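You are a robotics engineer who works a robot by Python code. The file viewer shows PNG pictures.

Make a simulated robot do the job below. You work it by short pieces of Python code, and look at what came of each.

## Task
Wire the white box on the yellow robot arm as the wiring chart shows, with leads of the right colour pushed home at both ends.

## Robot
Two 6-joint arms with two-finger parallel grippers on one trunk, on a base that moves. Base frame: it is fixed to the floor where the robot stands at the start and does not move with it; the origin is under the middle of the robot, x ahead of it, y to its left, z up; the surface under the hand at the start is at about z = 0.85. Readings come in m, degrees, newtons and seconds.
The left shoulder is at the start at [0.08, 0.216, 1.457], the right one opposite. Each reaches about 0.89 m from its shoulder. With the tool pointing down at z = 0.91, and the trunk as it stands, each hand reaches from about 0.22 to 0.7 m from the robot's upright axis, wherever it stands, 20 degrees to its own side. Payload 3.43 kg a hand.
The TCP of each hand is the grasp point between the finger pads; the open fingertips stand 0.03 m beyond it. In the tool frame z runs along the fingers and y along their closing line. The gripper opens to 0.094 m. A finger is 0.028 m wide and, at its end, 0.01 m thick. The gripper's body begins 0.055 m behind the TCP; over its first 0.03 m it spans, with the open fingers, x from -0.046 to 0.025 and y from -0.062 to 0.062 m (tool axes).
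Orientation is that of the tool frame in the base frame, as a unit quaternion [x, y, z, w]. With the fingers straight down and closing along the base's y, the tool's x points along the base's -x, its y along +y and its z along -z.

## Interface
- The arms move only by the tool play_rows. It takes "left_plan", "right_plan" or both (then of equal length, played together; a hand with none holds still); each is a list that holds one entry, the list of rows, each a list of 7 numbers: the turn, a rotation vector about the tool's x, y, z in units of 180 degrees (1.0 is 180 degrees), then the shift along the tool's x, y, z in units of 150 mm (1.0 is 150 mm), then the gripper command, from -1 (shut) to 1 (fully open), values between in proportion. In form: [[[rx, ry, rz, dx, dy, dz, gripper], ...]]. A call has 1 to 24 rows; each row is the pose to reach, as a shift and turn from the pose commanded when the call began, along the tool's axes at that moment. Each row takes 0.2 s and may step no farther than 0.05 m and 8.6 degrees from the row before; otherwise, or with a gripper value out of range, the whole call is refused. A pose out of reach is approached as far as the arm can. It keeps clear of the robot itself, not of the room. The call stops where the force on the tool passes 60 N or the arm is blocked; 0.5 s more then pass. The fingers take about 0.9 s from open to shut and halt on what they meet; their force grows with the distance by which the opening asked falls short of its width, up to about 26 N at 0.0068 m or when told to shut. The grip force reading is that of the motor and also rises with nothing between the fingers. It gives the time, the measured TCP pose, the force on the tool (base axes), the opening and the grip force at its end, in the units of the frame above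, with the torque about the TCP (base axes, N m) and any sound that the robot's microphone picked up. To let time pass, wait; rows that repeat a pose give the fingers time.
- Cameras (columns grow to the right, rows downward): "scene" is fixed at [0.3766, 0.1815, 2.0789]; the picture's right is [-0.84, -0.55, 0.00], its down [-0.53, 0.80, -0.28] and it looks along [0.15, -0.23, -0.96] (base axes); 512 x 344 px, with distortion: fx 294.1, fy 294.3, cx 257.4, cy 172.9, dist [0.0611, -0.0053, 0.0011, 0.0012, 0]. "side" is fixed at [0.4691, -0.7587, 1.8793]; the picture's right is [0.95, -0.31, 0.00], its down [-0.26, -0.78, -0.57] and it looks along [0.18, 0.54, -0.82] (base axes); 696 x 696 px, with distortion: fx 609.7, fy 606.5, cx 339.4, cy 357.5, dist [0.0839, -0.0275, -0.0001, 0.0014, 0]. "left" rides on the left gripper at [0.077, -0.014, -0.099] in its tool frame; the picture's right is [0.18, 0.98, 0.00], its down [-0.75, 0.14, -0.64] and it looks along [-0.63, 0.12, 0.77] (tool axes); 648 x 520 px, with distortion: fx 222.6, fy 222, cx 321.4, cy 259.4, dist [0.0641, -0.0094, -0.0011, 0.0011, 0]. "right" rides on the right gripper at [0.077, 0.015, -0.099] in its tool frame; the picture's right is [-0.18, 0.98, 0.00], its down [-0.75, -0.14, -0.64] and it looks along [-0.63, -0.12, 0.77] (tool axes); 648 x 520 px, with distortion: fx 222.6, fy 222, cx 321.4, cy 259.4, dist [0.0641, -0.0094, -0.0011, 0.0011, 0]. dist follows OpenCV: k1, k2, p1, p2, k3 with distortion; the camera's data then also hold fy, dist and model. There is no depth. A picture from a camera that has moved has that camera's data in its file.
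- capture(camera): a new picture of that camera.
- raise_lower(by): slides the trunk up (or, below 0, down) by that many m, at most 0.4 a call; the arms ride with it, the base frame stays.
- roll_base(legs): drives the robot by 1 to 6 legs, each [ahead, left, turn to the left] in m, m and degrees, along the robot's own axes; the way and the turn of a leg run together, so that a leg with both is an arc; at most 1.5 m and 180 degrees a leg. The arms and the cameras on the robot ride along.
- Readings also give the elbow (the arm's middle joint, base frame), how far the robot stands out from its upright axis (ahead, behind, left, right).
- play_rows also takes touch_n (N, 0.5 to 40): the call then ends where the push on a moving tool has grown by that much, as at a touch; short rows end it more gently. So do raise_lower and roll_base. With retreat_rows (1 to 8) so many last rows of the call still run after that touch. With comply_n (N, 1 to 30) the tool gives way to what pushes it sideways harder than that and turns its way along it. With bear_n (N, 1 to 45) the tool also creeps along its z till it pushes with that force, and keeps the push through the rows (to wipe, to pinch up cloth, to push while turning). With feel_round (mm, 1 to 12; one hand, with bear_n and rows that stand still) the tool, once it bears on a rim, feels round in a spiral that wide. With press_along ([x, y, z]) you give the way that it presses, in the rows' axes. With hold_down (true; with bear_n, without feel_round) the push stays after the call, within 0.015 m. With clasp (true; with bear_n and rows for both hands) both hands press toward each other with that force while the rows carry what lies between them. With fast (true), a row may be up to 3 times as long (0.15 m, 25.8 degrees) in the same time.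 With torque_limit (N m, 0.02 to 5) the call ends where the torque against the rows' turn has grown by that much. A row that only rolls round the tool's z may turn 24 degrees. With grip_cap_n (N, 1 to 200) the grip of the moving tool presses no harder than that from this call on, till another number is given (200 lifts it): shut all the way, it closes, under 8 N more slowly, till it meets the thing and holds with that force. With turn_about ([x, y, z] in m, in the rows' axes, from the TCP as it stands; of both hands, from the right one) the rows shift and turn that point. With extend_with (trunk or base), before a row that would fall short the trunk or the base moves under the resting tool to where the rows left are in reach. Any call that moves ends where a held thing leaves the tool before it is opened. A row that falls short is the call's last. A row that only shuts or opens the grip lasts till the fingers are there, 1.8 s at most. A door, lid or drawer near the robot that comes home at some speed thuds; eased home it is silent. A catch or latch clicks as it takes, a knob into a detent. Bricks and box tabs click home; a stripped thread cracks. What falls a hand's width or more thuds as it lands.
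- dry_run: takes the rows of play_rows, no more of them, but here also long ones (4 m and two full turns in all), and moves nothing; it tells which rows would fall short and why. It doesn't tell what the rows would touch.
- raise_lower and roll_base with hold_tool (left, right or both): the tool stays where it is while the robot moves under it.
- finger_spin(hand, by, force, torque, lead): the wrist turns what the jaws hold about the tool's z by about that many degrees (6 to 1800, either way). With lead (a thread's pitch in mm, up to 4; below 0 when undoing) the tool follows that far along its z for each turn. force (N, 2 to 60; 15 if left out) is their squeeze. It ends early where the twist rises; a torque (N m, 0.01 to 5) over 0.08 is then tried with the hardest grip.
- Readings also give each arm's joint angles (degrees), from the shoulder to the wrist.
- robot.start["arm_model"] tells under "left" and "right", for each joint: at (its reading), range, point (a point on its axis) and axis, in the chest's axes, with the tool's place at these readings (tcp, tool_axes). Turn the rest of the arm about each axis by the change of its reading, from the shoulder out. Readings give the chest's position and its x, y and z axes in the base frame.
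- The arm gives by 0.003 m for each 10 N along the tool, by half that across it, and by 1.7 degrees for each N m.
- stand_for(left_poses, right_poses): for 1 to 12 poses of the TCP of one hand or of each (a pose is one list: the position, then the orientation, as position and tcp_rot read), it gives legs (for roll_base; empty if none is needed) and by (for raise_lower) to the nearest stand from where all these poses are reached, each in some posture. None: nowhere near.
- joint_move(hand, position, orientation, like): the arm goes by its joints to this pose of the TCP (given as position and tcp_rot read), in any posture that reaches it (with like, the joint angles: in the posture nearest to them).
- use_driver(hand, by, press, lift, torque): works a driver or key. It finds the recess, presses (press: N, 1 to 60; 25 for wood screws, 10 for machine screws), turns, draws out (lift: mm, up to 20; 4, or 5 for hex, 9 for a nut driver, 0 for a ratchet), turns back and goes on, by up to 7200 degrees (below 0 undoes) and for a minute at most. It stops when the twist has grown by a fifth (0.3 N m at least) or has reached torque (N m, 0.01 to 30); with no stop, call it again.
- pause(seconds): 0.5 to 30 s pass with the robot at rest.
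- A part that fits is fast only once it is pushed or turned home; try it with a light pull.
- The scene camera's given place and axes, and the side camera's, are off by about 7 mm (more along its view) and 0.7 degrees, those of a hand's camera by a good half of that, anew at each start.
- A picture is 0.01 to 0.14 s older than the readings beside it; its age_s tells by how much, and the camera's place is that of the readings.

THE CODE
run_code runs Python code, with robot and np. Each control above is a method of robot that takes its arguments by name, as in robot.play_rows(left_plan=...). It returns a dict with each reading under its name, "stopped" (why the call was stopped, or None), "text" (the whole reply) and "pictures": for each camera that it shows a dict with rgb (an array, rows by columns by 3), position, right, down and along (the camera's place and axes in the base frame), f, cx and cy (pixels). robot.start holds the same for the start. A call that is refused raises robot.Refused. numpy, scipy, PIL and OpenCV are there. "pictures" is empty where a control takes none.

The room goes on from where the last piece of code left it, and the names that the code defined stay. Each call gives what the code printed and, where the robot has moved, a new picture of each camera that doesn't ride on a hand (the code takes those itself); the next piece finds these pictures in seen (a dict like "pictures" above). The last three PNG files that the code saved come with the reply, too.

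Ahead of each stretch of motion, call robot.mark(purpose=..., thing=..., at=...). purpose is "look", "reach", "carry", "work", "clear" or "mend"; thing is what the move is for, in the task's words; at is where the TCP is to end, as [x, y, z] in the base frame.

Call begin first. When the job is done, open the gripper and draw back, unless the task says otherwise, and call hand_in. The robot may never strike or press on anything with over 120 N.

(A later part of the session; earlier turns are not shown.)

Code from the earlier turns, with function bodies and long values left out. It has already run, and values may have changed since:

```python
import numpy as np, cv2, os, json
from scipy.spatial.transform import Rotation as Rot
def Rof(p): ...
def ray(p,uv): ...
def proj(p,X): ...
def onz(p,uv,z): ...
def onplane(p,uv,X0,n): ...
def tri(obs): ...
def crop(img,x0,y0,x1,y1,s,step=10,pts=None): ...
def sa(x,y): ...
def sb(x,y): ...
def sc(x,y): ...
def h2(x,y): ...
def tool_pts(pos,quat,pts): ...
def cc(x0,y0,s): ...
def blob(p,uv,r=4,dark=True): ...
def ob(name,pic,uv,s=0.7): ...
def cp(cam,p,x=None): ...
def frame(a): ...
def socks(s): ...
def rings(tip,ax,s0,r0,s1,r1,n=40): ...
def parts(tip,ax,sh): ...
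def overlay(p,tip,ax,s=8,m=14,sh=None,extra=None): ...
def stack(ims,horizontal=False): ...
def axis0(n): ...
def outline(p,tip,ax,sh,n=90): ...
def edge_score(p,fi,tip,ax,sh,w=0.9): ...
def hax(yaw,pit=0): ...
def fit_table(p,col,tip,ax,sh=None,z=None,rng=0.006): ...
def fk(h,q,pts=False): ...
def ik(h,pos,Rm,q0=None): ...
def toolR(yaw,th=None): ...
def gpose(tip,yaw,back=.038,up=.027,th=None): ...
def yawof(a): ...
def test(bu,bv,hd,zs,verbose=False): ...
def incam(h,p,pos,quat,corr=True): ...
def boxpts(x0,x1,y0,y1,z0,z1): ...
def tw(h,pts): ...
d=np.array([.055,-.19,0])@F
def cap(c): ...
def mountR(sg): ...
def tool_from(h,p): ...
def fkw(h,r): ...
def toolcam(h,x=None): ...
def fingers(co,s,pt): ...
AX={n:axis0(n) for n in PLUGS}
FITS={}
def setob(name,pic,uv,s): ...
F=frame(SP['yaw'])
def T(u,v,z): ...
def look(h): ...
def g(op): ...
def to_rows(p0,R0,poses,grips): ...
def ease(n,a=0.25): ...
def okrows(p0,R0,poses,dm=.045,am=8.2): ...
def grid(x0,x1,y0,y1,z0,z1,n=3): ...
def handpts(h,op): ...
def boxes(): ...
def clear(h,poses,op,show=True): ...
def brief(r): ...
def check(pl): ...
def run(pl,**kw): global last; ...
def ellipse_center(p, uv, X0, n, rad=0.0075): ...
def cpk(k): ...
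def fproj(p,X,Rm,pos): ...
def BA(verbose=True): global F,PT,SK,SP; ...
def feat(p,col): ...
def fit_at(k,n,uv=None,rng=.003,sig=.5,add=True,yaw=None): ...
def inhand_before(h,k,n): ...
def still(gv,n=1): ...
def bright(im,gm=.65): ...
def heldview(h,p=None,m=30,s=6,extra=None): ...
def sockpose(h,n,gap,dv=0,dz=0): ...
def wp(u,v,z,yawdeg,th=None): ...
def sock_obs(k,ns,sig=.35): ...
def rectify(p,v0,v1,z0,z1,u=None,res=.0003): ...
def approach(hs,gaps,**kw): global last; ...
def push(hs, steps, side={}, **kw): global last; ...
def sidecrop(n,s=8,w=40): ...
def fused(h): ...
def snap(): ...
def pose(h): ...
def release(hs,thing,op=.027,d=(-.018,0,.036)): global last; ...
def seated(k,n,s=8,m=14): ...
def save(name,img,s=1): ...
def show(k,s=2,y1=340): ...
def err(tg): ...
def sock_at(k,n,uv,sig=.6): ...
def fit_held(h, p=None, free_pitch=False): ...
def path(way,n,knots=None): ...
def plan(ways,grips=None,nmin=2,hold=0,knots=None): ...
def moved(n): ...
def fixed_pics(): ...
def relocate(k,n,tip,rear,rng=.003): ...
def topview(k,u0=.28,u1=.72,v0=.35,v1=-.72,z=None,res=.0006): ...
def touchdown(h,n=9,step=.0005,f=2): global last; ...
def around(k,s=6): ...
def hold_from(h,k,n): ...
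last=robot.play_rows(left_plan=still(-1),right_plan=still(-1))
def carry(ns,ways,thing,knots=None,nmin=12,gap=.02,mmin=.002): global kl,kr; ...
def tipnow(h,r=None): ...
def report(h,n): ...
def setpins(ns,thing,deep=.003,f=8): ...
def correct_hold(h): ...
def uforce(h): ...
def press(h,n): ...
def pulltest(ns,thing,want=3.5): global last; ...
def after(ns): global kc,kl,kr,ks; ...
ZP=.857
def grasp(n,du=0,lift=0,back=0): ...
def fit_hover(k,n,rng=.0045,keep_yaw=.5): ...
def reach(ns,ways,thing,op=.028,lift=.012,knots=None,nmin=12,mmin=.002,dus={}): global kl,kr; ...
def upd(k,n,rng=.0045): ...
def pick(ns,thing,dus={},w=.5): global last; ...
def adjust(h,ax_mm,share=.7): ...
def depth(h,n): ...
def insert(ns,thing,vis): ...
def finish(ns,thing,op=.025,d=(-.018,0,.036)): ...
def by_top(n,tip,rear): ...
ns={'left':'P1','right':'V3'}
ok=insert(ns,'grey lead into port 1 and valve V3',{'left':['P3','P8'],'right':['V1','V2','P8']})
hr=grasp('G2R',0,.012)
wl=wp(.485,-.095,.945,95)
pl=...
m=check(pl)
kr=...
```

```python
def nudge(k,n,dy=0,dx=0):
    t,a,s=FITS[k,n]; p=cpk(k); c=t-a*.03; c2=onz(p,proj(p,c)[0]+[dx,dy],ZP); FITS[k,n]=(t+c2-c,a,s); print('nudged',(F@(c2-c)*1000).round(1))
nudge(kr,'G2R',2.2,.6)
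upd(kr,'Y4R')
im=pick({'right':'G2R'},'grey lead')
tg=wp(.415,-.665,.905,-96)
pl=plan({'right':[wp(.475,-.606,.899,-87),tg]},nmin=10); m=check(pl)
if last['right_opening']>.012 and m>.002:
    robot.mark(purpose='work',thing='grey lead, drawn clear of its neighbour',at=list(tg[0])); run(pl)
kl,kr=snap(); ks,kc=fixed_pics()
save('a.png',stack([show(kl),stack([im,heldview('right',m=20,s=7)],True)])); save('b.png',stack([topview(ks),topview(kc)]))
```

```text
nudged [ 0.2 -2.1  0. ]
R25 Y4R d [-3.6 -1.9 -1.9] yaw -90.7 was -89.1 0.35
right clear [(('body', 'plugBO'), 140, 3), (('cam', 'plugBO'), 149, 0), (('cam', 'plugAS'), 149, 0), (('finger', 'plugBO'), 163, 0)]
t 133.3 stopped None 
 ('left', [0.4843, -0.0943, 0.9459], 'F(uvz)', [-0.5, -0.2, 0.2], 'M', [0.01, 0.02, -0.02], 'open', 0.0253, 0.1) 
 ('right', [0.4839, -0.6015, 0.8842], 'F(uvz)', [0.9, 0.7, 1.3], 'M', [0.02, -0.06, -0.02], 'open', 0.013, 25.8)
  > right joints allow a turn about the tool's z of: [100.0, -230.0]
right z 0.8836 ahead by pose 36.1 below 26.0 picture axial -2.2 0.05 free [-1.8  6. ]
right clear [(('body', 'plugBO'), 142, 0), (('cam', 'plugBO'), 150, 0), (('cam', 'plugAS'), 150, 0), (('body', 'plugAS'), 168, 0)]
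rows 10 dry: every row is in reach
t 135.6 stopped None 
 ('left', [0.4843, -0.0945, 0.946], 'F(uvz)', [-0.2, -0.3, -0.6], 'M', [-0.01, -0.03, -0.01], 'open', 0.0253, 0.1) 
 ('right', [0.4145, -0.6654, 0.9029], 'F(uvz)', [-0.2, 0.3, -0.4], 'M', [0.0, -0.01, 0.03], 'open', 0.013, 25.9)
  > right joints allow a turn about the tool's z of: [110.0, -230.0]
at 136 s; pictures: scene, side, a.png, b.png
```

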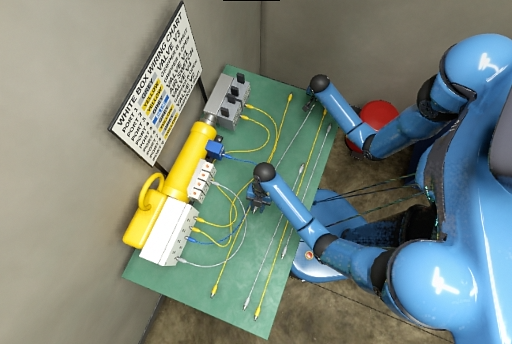

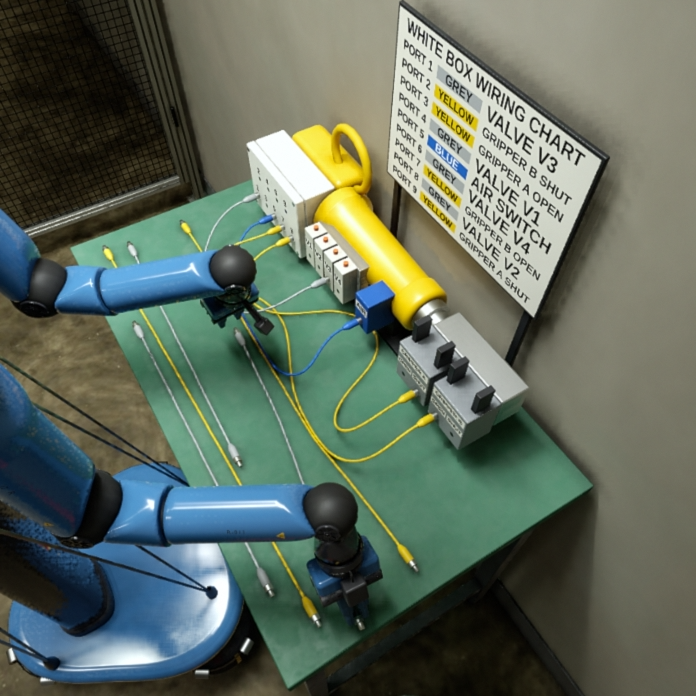

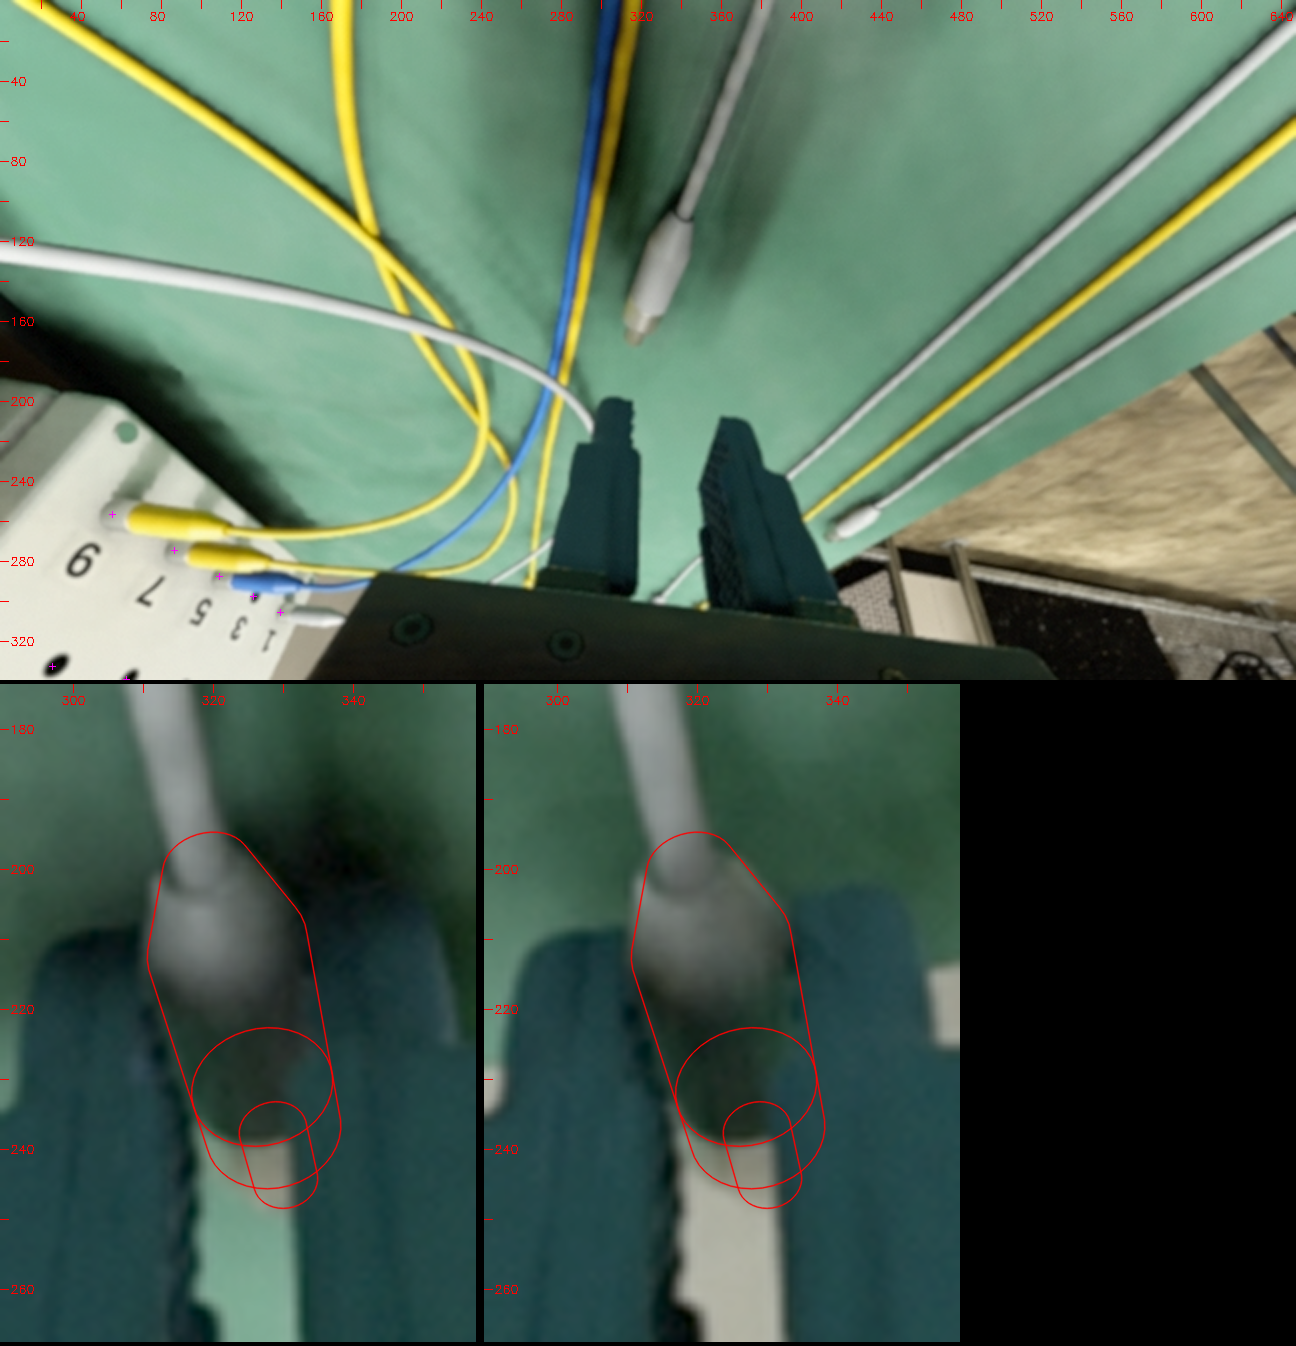

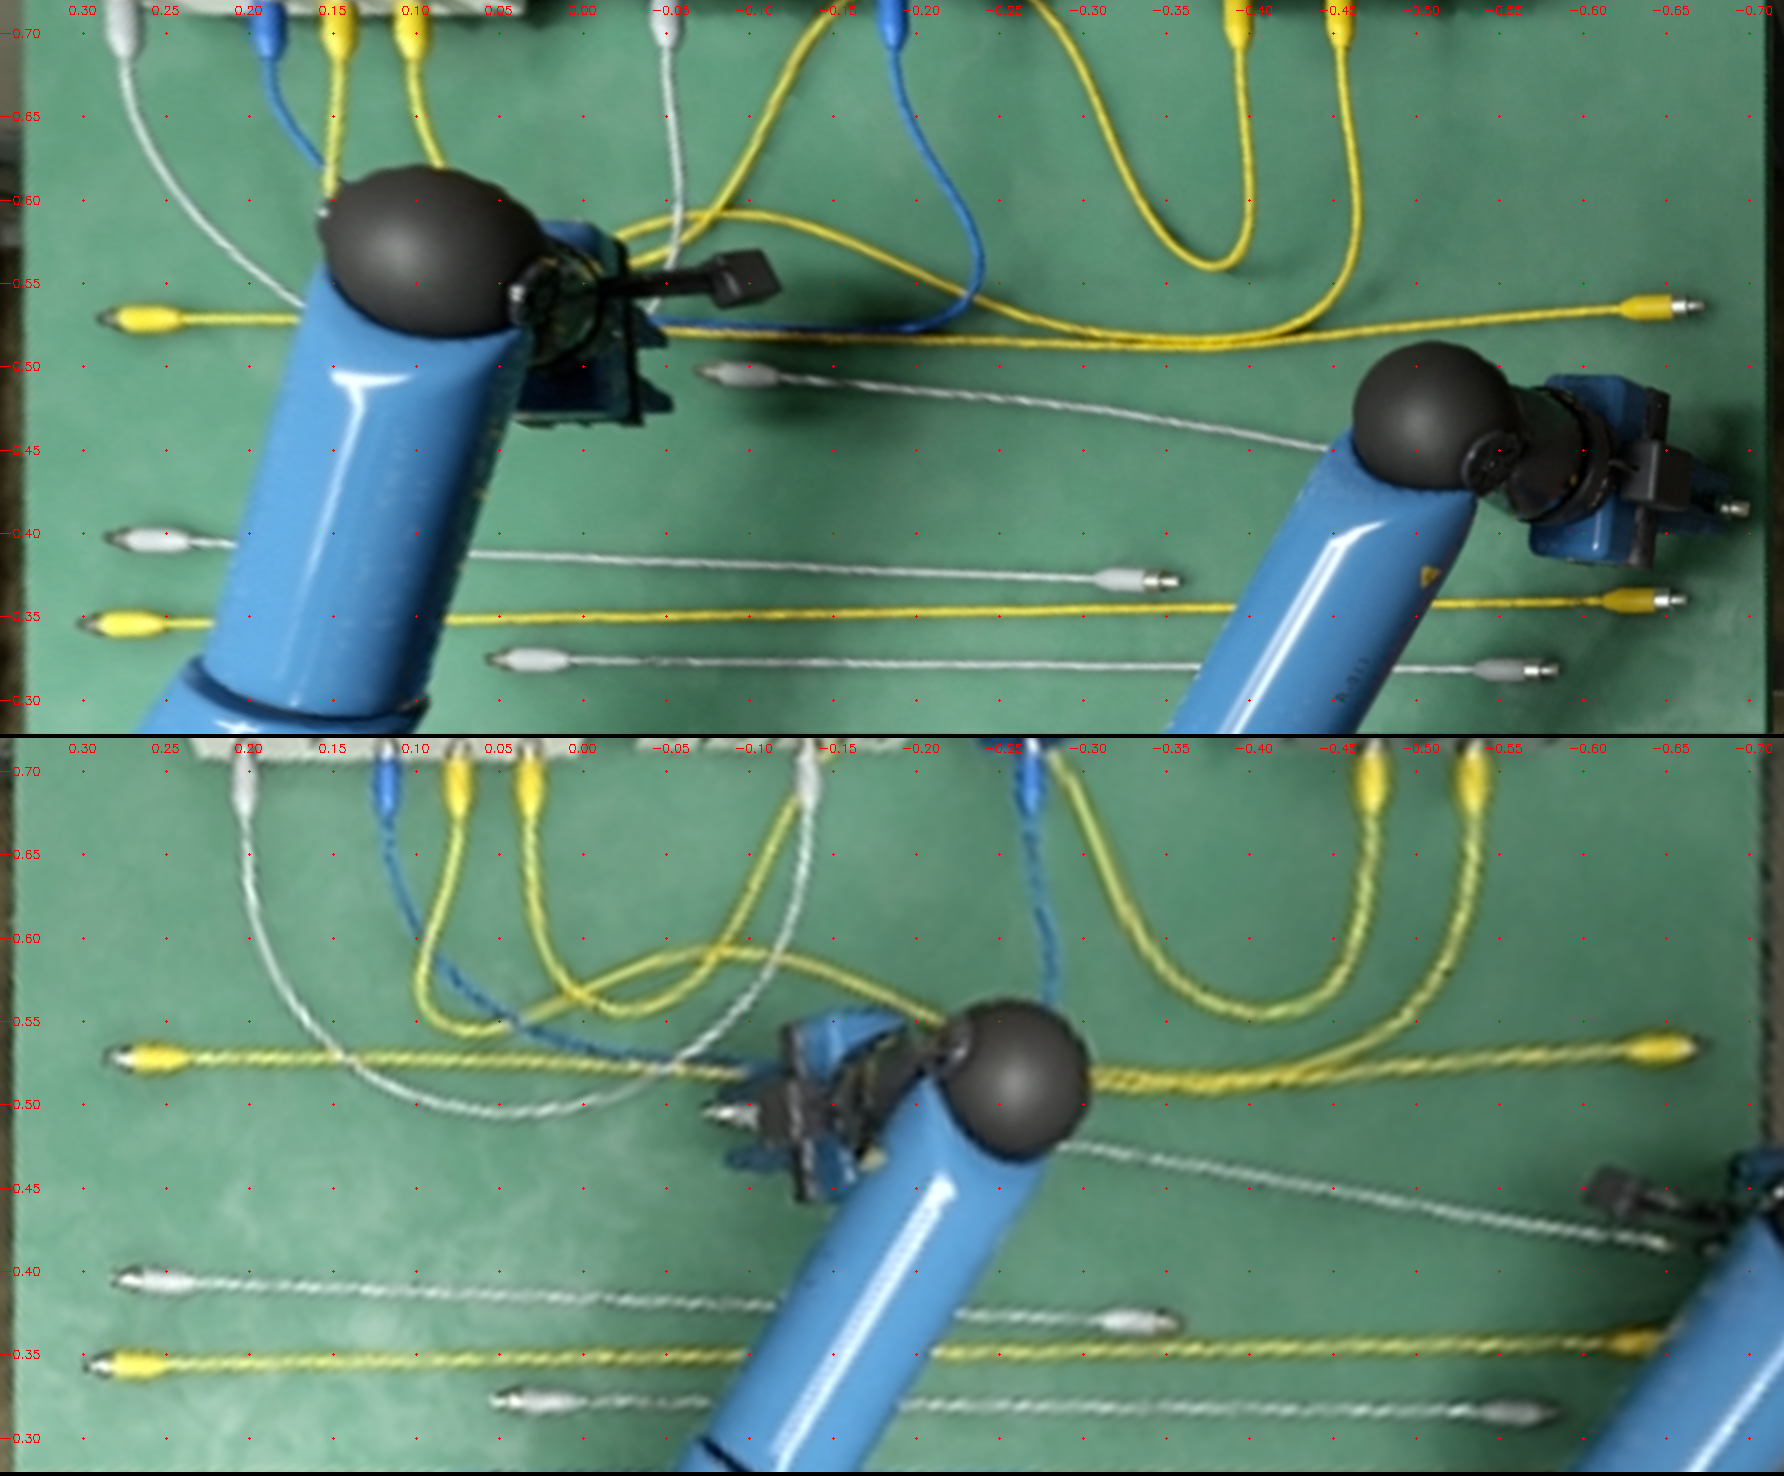

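```python
SP_zt=SP['zt']; p=cpk(kl); a_=onz(p,(318,167),ZP); b_=onz(p,(341,106),ZP)
moved('G2L'); AX['G2L']=(a_-b_)/np.linalg.norm(a_-b_); PT['tG2L']=(a_+b_)/2+AX['G2L']*.0245
im=upd(kl,'G2L',.003); print(F@PT['tG2L'], 'Y3',[(F@onz(p,uv,.8525)).round(4) for uv in[(300,85),(293,120),(287,155)]])
reach({'left':'G2L'},{'left':[]},'grey lead',op=.022,nmin=7,dus={'left':-.001}); save('c.png',im)
```

```text
L26 G2L d [0.9 1.3 0. ] yaw 84.9 was 86.1 0.3
[ 0.4966 -0.0695  0.857 ] Y3 [array([ 0.5189, -0.1201,  0.8525]), array([ 0.5202, -0.0991,  0.8525]), array([ 0.5212, -0.0712,  0.8525])]
left clear [(('body', 'plugV3'), 119, 6), (('cam', 'plugAIR'), 137, 2), (('finger', 'plugV3'), 139, 6), (('body', 'plugAIR'), 143, 6)]
rows 7 dry: every row is in reach
t 137.5 stopped None 
 ('left', [0.4928, -0.1052, 0.895], 'F(uvz)', [-0.4, -0.3, -0.4], 'M', [-0.02, 0.01, 0.03], 'open', 0.0226, 0.1) 
 ('right', [0.4143, -0.6662, 0.9047], 'F(uvz)', [0.7, -0.3, -0.3], 'M', [0.01, 0.0, -0.02], 'open', 0.013, 26.1)
  > left joints allow a turn about the tool's z of: [280.0, -60.0]
left err mm [1.  0.1 0.5] deg [-0.05 -0.3   0.18]
L28 G2L d [2.5 2.1 0. ] yaw 82.5 was 84.9 0.22
at 138 s; pictures: scene, side, a.png, b.png, c.png
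```

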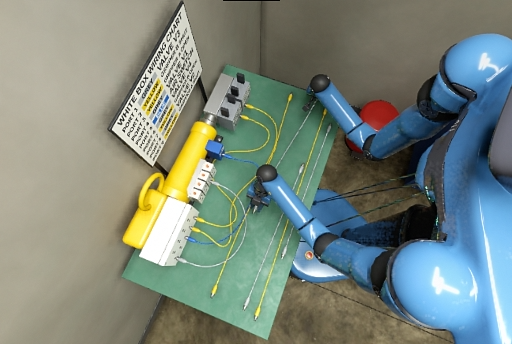

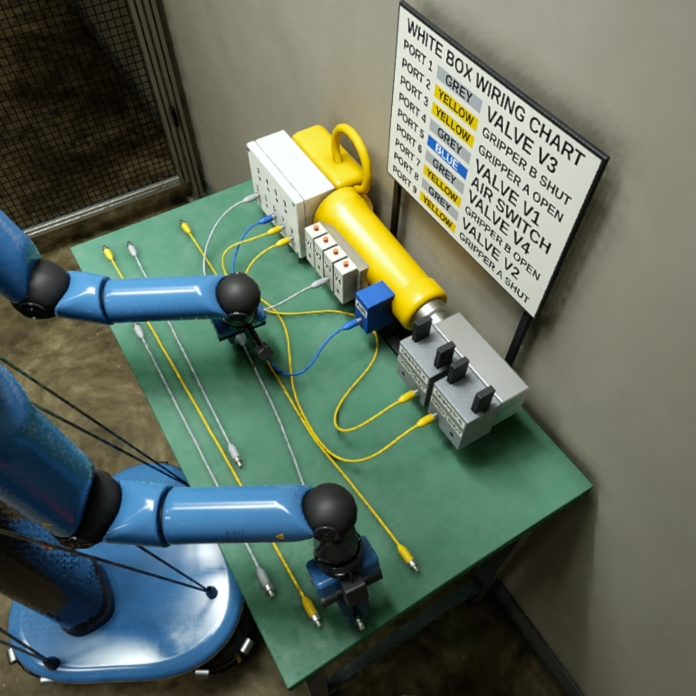

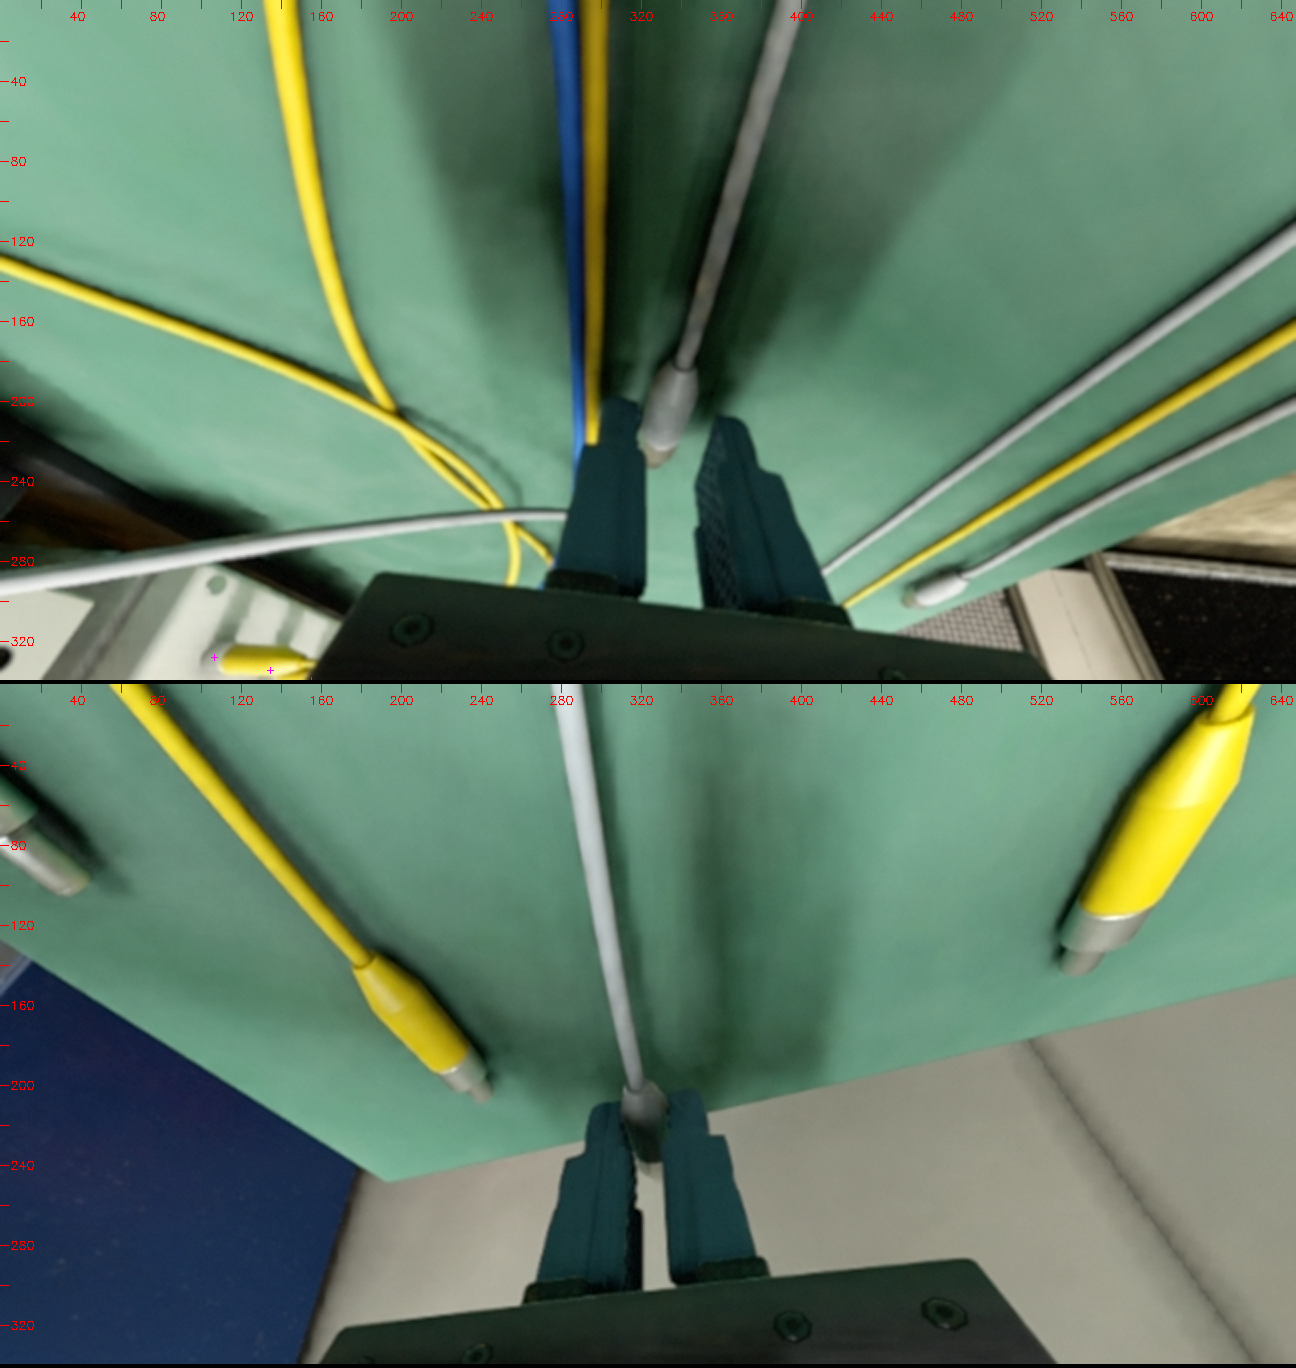

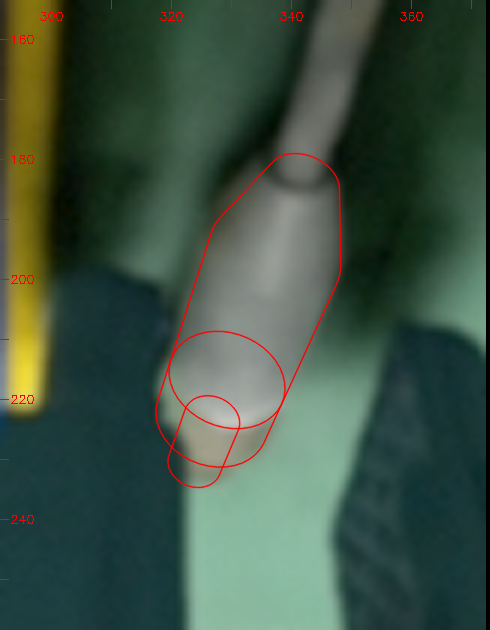

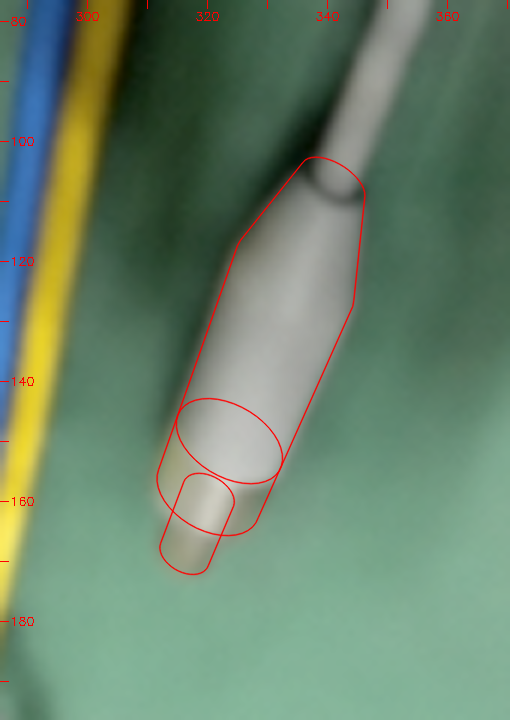

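```python
nudge(kl,'G2L',-1.9,0)
p=cpk(kl); print('Y3',[(F@onz(p,uv,.8525)).round(4) for uv in[(296.5,160),(296,190),(295.5,215)]],'plug',(F@(FITS[kl,'G2L'][0]-FITS[kl,'G2L'][1]*.036)).round(4))
_grasp=grasp
def grasp(n,du=0,lift=0,back=0): return _grasp(n,du,lift-(.0005 if lift<0 else 0),back)
save('a.png',pick({'left':'G2L'},'grey lead',dus={'left':-.0012},w=.4))
adjust('right',-.5)
ns={'left':'P8','right':'V2'}; tg={h:sockpose(h,n,.02) for h,n in ns.items()}
ways={'left':[wp(.488,-.11,.93,85),wp(.53,.03,1.04,65),wp(.60,.062,1.035,18)],'right':[wp(.42,-.655,.94,-95),wp(.52,-.40,1.03,-70),wp(.595,-.125,1.005,-18)]}
pl=plan({h:ways[h]+[tg[h]] for h in ns},knots=[.11,.48,.86,1]); check(pl)
d=robot.dry_run(**{h+'_plan':[to_rows(*pose(h),[sockpose(h,n,-.016)],[-1])] for h,n in ns.items()}); print(d['text'])
```

```text
nudged [ 0.2 -1.8  0. ]
Y3 [array([ 0.5194, -0.1246,  0.8525]), array([ 0.5203, -0.1025,  0.8525]), array([ 0.5213, -0.0774,  0.8525])] plug [ 0.4945 -0.1048  0.857 ]
left clear [(('body', 'plugV3'), 117, 1), (('finger', 'plugV3'), 138, 0), (('body', 'plugAIR'), 141, 3), (('cam', 'plugAIR'), 141, 3)]
t 139.1 stopped None 
 ('left', [0.4935, -0.104, 0.8828], 'F(uvz)', [0.3, -1.0, 4.0], 'M', [-0.09, 0.02, 0.01], 'open', 0.0132, 25.8) 
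 ('right', [0.4144, -0.6668, 0.9046], 'F(uvz)', [0.5, 0.6, -0.3], 'M', [0.0, -0.01, 0.0], 'open', 0.013, 25.8)
  > left joints allow a turn about the tool's z of: [280.0, -60.0]
left z 0.8826 ahead by pose 35.8 below 25.5 picture axial 4.0 0.08 free [4. 6.]
Traceback (most recent call last):
  File "code63", line 10, in <module>
    pl=plan({h:ways[h]+[tg[h]] for h in ns},knots=[.11,.48,.86,1]); check(pl)
  File "code38", line 13, in plan
    else: raise Exception('too long')
          ^^^^^^^^^^^^^^^^^^^^^^^^^^^
Exception: too long
at 140 s; pictures: scene, side, a.png
```

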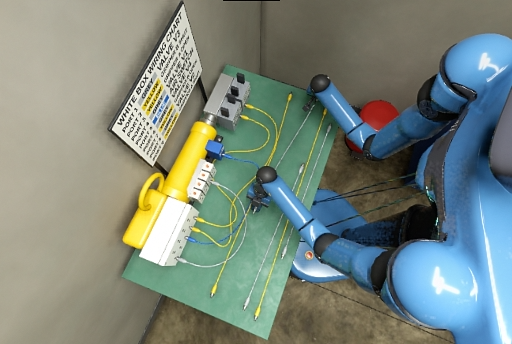

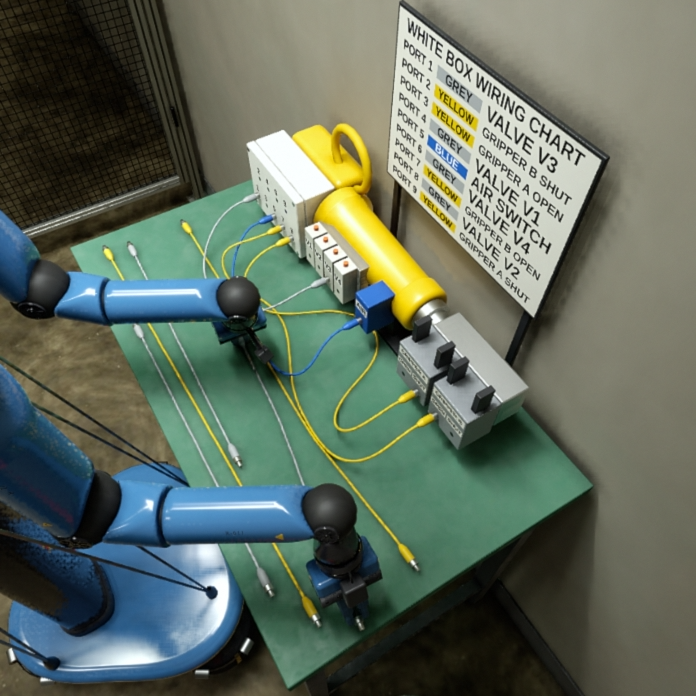

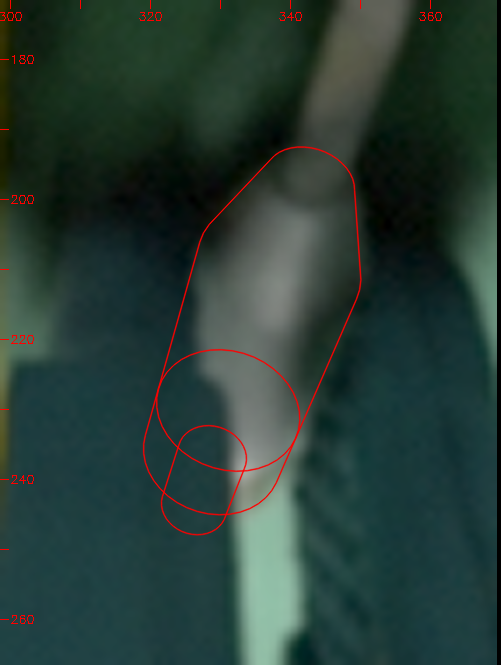

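```python
from scipy.spatial.distance import cdist
def autoknots(ways):
    d=0
    for h,w in ways.items():
        w=[pose(h)]+w; ps=np.array([x[0] for x in w]); Rs=Rot.from_matrix([x[1] for x in w])
        d=np.maximum(d,np.maximum(np.linalg.norm(np.diff(ps,axis=0),axis=1)/.04,(Rs[:-1].inv()*Rs[1:]).magnitude()/np.radians(7.5)))
    return list(np.cumsum(d)/d.sum())
def handgap(pl):
    ps=pl[1]
    if len(ps)<2: return
    ds=[cdist(*[np.vstack(list(handpts(h,.03).values()))@ps[h][i][1].T+ps[h][i][0] for h in('left','right')]).min() for i in range(len(ps['left']))]
    print('hand gap',round(min(ds),3),int(np.argmin(ds)),'TCP dist',[round(float(np.linalg.norm(a[0]-b[0])),3) for a,b in zip(ps['left'],ps['right'])][::2])
ways={'left':[wp(.488,-.11,.925,85),wp(.525,.0,1.04,65),wp(.60,.062,1.035,15)],'right':[wp(.42,-.65,.935,-95),wp(.51,-.41,1.02,-70),wp(.595,-.125,1.0,-15)]}
kn=autoknots({h:ways[h]+[tg[h]] for h in ns}); print(kn)
pl=plan({h:ways[h]+[tg[h]] for h in ns},knots=kn); check(pl); handgap(pl)
d=robot.dry_run(**{h+'_plan':[to_rows(*pose(h),[sockpose(h,n,-.016)],[-1])] for h,n in ns.items()}); print(d['text'])
```

```text
[np.float64(0.062314754680357756), np.float64(0.45300948818777376), np.float64(0.8842584417243122), np.float64(1.0)]
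left clear [(('finger', 'box'), 32, 20), (('finger', 'plugP9'), 49, 20), (('finger', 'plugP7'), 49, 20), (('body', 'box'), 58, 20)]
right clear [(('finger', 'plugV3'), 9, 19), (('finger', 'valves'), 31, 20), (('body', 'valves'), 54, 20), (('body', 'box'), 63, 20)]
rows 21 dry: left hand would fall short: row 7, 8 (row 7: joint 5 at its end (1 is at the shoulder); short by 0.011 m and 1.0 degrees; another posture of the arm reaches the last pose; with extend_with the robot looks for a place from which the rows are in reach)
hand gap 0.043 20 TCP dist [0.563, 0.539, 0.504, 0.468, 0.427, 0.376, 0.318, 0.257, 0.198, 0.158, 0.143]
every row is in reach
at 140 s; pictures: scene, side
```

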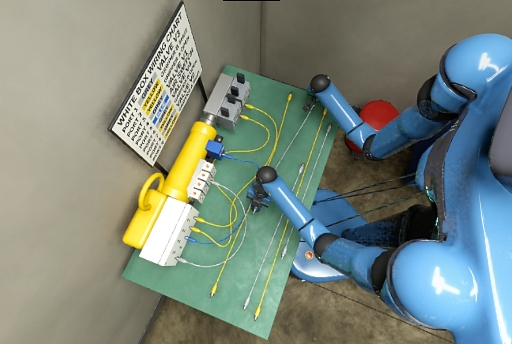

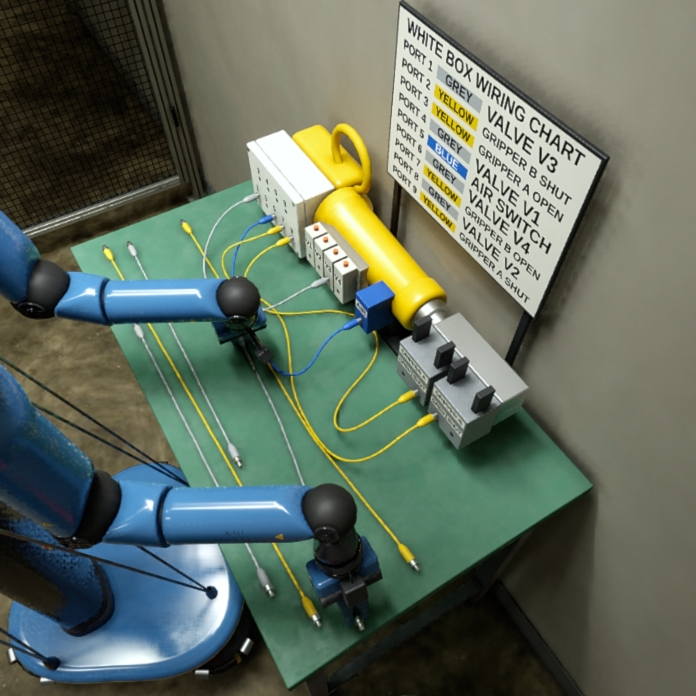

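```python
def check(pl):
    out,ps,gs=pl; m=9
    for h in ps: m=min(m,clear(h,ps[h],np.maximum((gs[h]+1)/2*.094,.014)))
    d=robot.dry_run(**out); print('rows',len(gs[h]),'dry:',d['text'][:400]); handgap(pl)
    return m if 'every row is in reach' in d['text'] else -1
ways={'left':[wp(.49,-.11,.925,84),wp(.54,.0,1.0,55),wp(.605,.062,1.025,12)],'right':[wp(.42,-.65,.935,-95),wp(.51,-.41,1.01,-68),wp(.603,-.105,1.0,-12)]}
kn=autoknots({h:ways[h]+[tg[h]] for h in ns})
carry(ns,ways,'grey lead',knots=kn,nmin=23)
```

```text
left clear [(('finger', 'box'), 32, 22), (('finger', 'plugP7'), 49, 22), (('finger', 'plugP9'), 49, 22), (('body', 'box'), 58, 22)]
right clear [(('finger', 'plugV3'), 11, 21), (('finger', 'valves'), 31, 22), (('body', 'valves'), 54, 22), (('body', 'box'), 63, 22)]
rows 23 dry: every row is in reach
hand gap 0.039 18 TCP dist [0.563, 0.543, 0.512, 0.479, 0.443, 0.399, 0.344, 0.284, 0.226, 0.176, 0.151, 0.143]
t 145.0 stopped None 
 ('left', [0.6426, 0.0573, 1.0102], 'F(uvz)', [-0.1, -0.9, 0.1], 'M', [0.01, -0.01, -0.02], 'open', 0.0132, 25.8) 
 ('right', [0.6433, -0.0806, 0.9657], 'F(uvz)', [-0.4, 0.9, -0.1], 'M', [0.02, -0.01, 0.01], 'open', 0.013, 26.1)
  > left joints allow a turn about the tool's z of: [160.0, -50.0]
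  > right joints allow a turn about the tool's z of: [130.0, -210.0]
left err mm [ 0.4  0.1 -1. ] deg [-0.05 -0.01  0.4 ]
right err mm [ 1.4 -1.  -1.3] deg [ 0.    0.37 -0.07]
left slip [-4.  0.] [-3.8 -6. ]
right slip [1.6 0. ] [-1.  6.]
at 145 s; pictures: scene, side, a.png, b.png
```

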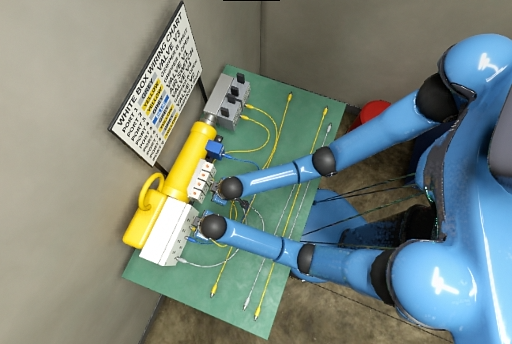

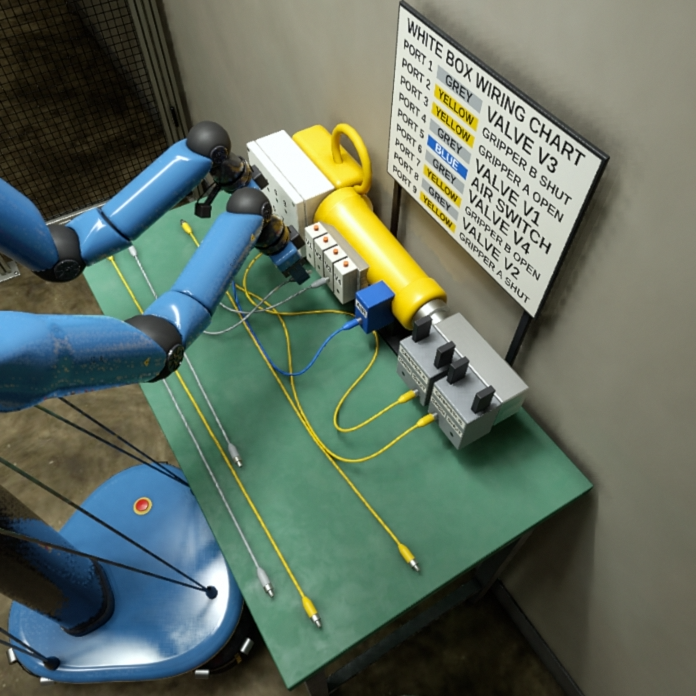

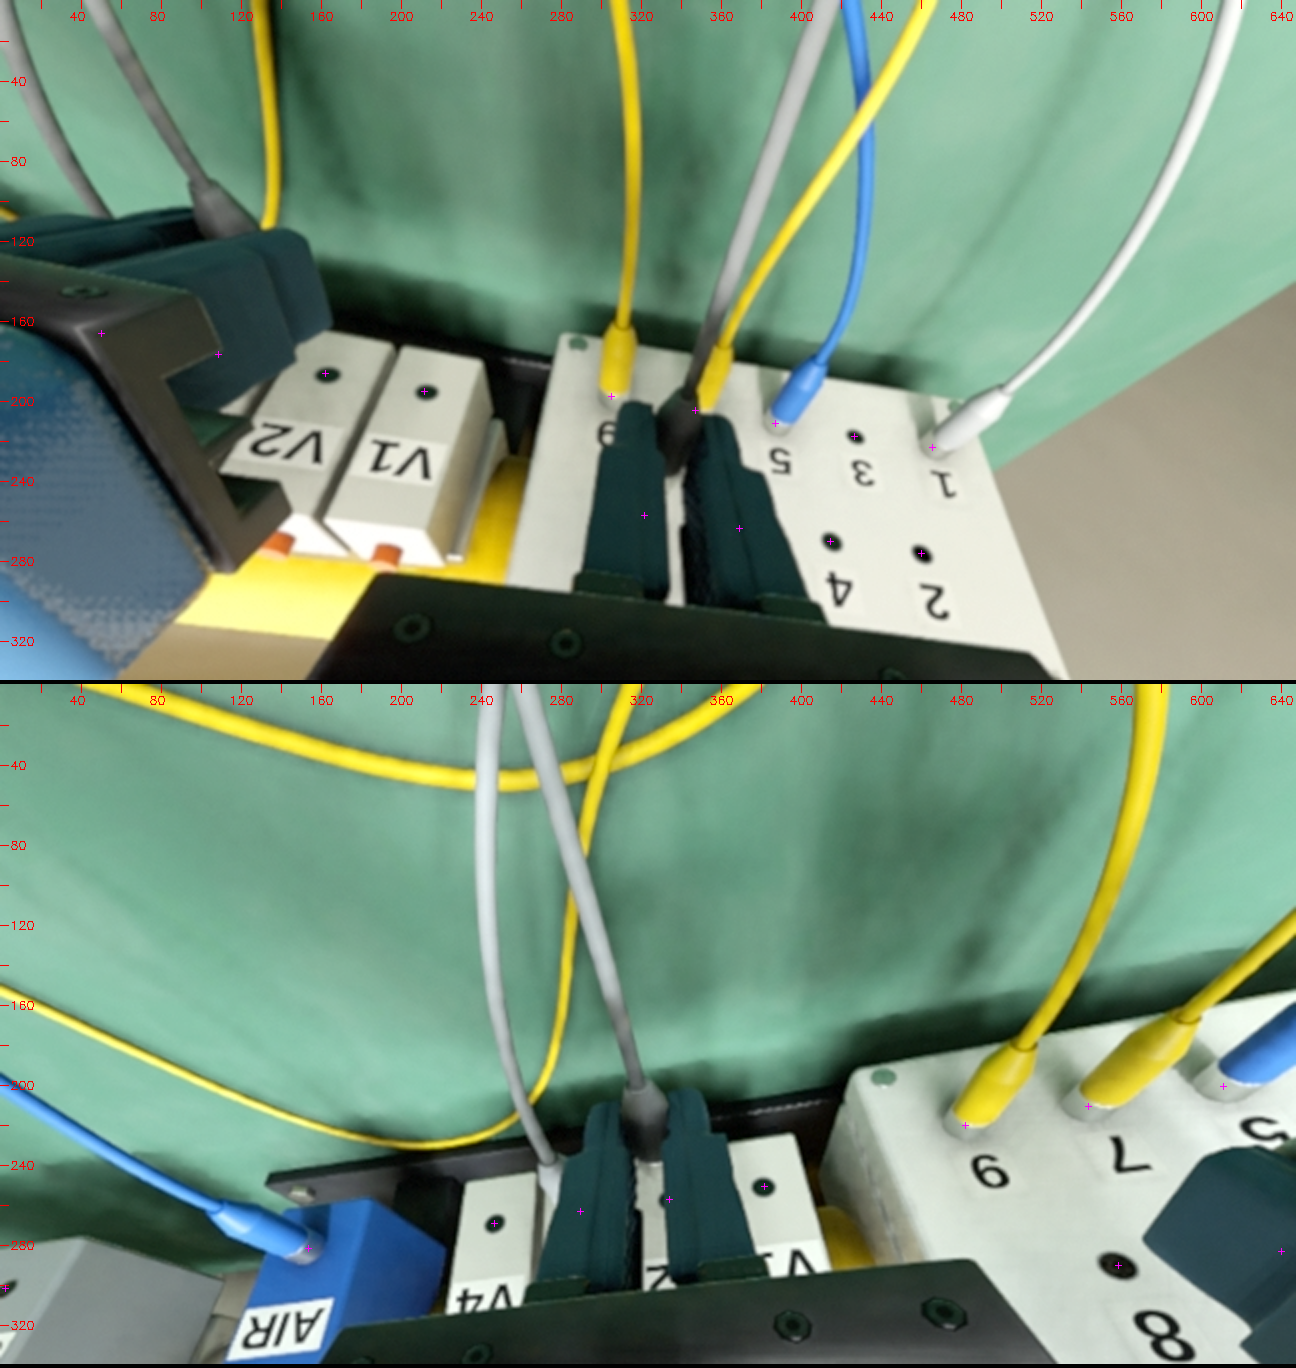

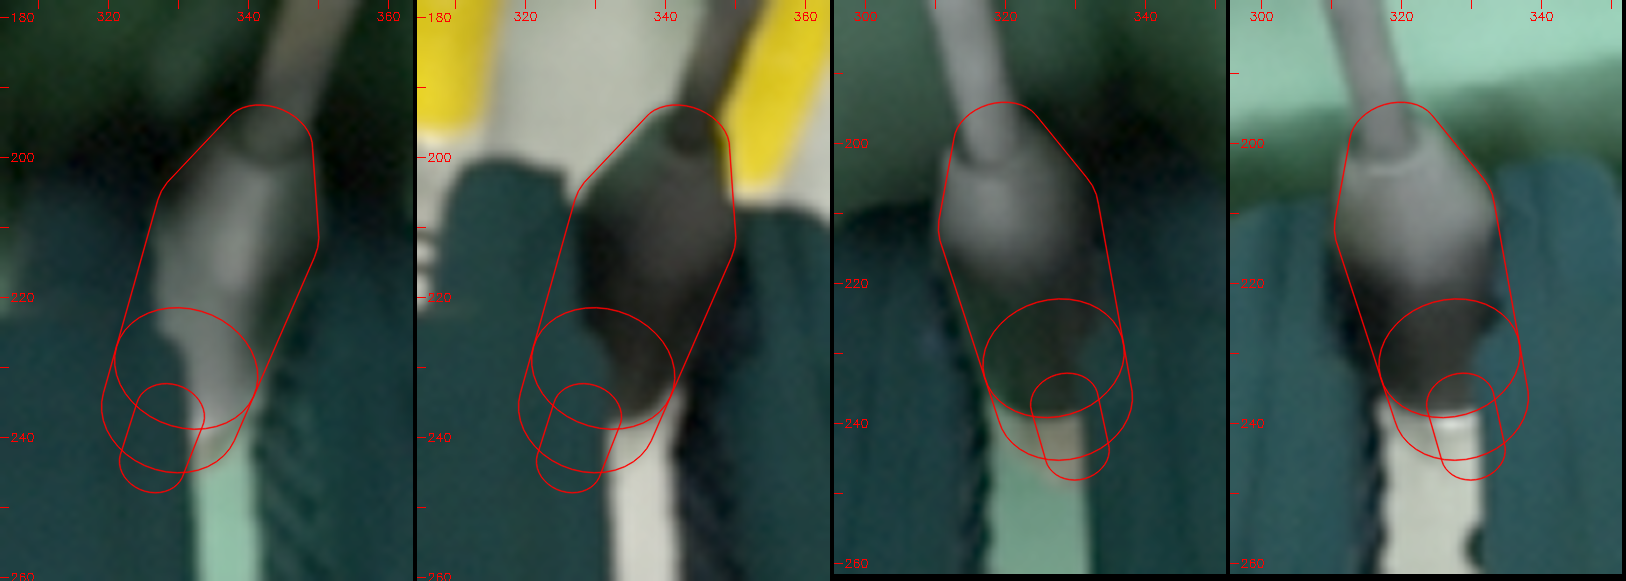

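```python
adjust('left',-.9); adjust('right',-.8)
ns={'left':'P8','right':'V2'}
ok=insert(ns,'grey lead into port 8 and valve V2',{'left':['V1','V2','P3','P4','P2'],'right':['V1','V4','P8']})
print(ok)
if ok: finish(ns,'grey lead')
```

```text
L29 V1 dv,dz [1.  0.6] r 4.1
L29 V2 dv,dz [1.1 0.6] r 4.2
L29 P3 dv,dz [0.3 0.6] r 4.1
L29 P4 dv,dz [0.5 0.4] r 4.1
L29 P2 dv,dz [0.5 0.4] r 4.1
R29 V1 dv,dz [-0.3  0.1] r 4.3
R29 V4 dv,dz [0.1 0.2] r 4.2
R29 P8 dv,dz [-0.3  0. ] r 4.5
left P8 tip-socket mm [-20.6  -0.6  -1.3]
right V2 tip-socket mm [-19.6  -0.8  -1.7]
t 147.7 stopped None 
 ('left', [0.6643, 0.0563, 1.0119], 'F(uvz)', [-3.5, 1.6, -2.9], 'M', [-0.03, 0.17, 0.05], 'open', 0.0132, 26.2) 
 ('right', [0.6657, -0.079, 0.9671], 'F(uvz)', [-4.0, -3.1, -0.3], 'M', [-0.05, 0.04, -0.08], 'open', 0.013, 26.2)
  > left joints allow a turn about the tool's z of: [160.0, -50.0]
  > right joints allow a turn about the tool's z of: [130.0, -210.0]
left P8 tip-socket mm [ 1.5 -0.  -0.4]
right V2 tip-socket mm [ 2.7  0.2 -0.3]
t 151.3 stopped stopped in row 15 (left hand): the force on the tool changed by as much as was asked; the commanded pose now lies on the row's line, as far along as the tool got 
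 ('left', [0.6721, 0.0572, 1.0126], 'F(uvz)', [-5.2, 2.2, 1.9], 'M', [-0.01, 0.13, 0.02], 'open', 0.0132, 25.9) 
 ('right', [0.6652, -0.079, 0.9666], 'F(uvz)', [-3.1, -1.9, 0.8], 'M', [-0.08, 0.06, -0.05], 'open', 0.013, 26.0)
  > left joints allow a turn about the tool's z of: [160.0, -40.0]
  > heard: snap
  > stopped in row 15 (left hand): the force on the tool changed by as much as was asked; the commanded pose now lies on the row's line, as far along as the tool got
left P8 tip-socket mm [ 8.5 -0.3 -0.2]
t 155.0 stopped stopped in row 16 (right hand): the force on the tool changed by as much as was asked; the commanded pose now lies on the row's line, as far along as the tool got 
 ('left', [0.6719, 0.0574, 1.0126], 'F(uvz)', [-7.5, 0.8, 0.7], 'M', [-0.02, 0.17, 0.02], 'open', 0.0132, 25.8) 
 ('right', [0.6717, -0.0798, 0.9658], 'F(uvz)', [-2.6, -0.2, -0.7], 'M', [-0.04, 0.11, -0.02], 'open', 0.013, 26.5)
  > right joints allow a turn about the tool's z of: [130.0, -210.0]
  > heard: snap
  > stopped in row 16 (right hand): the force on the tool changed by as much as was asked; the commanded pose now lies on the row's line, as far along as the tool got
right V2 tip-socket mm [ 9.1  0.  -1.7]
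True
t 156.3 stopped None 
 ('left', [0.6708, 0.057, 1.011], 'F(uvz)', [8.2, -1.3, -0.1], 'M', [0.03, -0.24, -0.03], 'open', 0.0132, 25.5) 
 ('right', [0.6714, -0.0799, 0.9655], 'F(uvz)', [-2.6, -1.2, 3.0], 'M', [-0.09, 0.0, -0.02], 'open', 0.013, 26.1)
  > left joints allow a turn about the tool's z of: [160.0, -50.0]
  > right joints allow a turn about the tool's z of: [130.0, -210.0]
left came back 1.1 mm at 8.2 N
right came back 0.0 mm at -2.6 N
PULL TEST DOUBTFUL
at 156 s; pictures: scene, side
```

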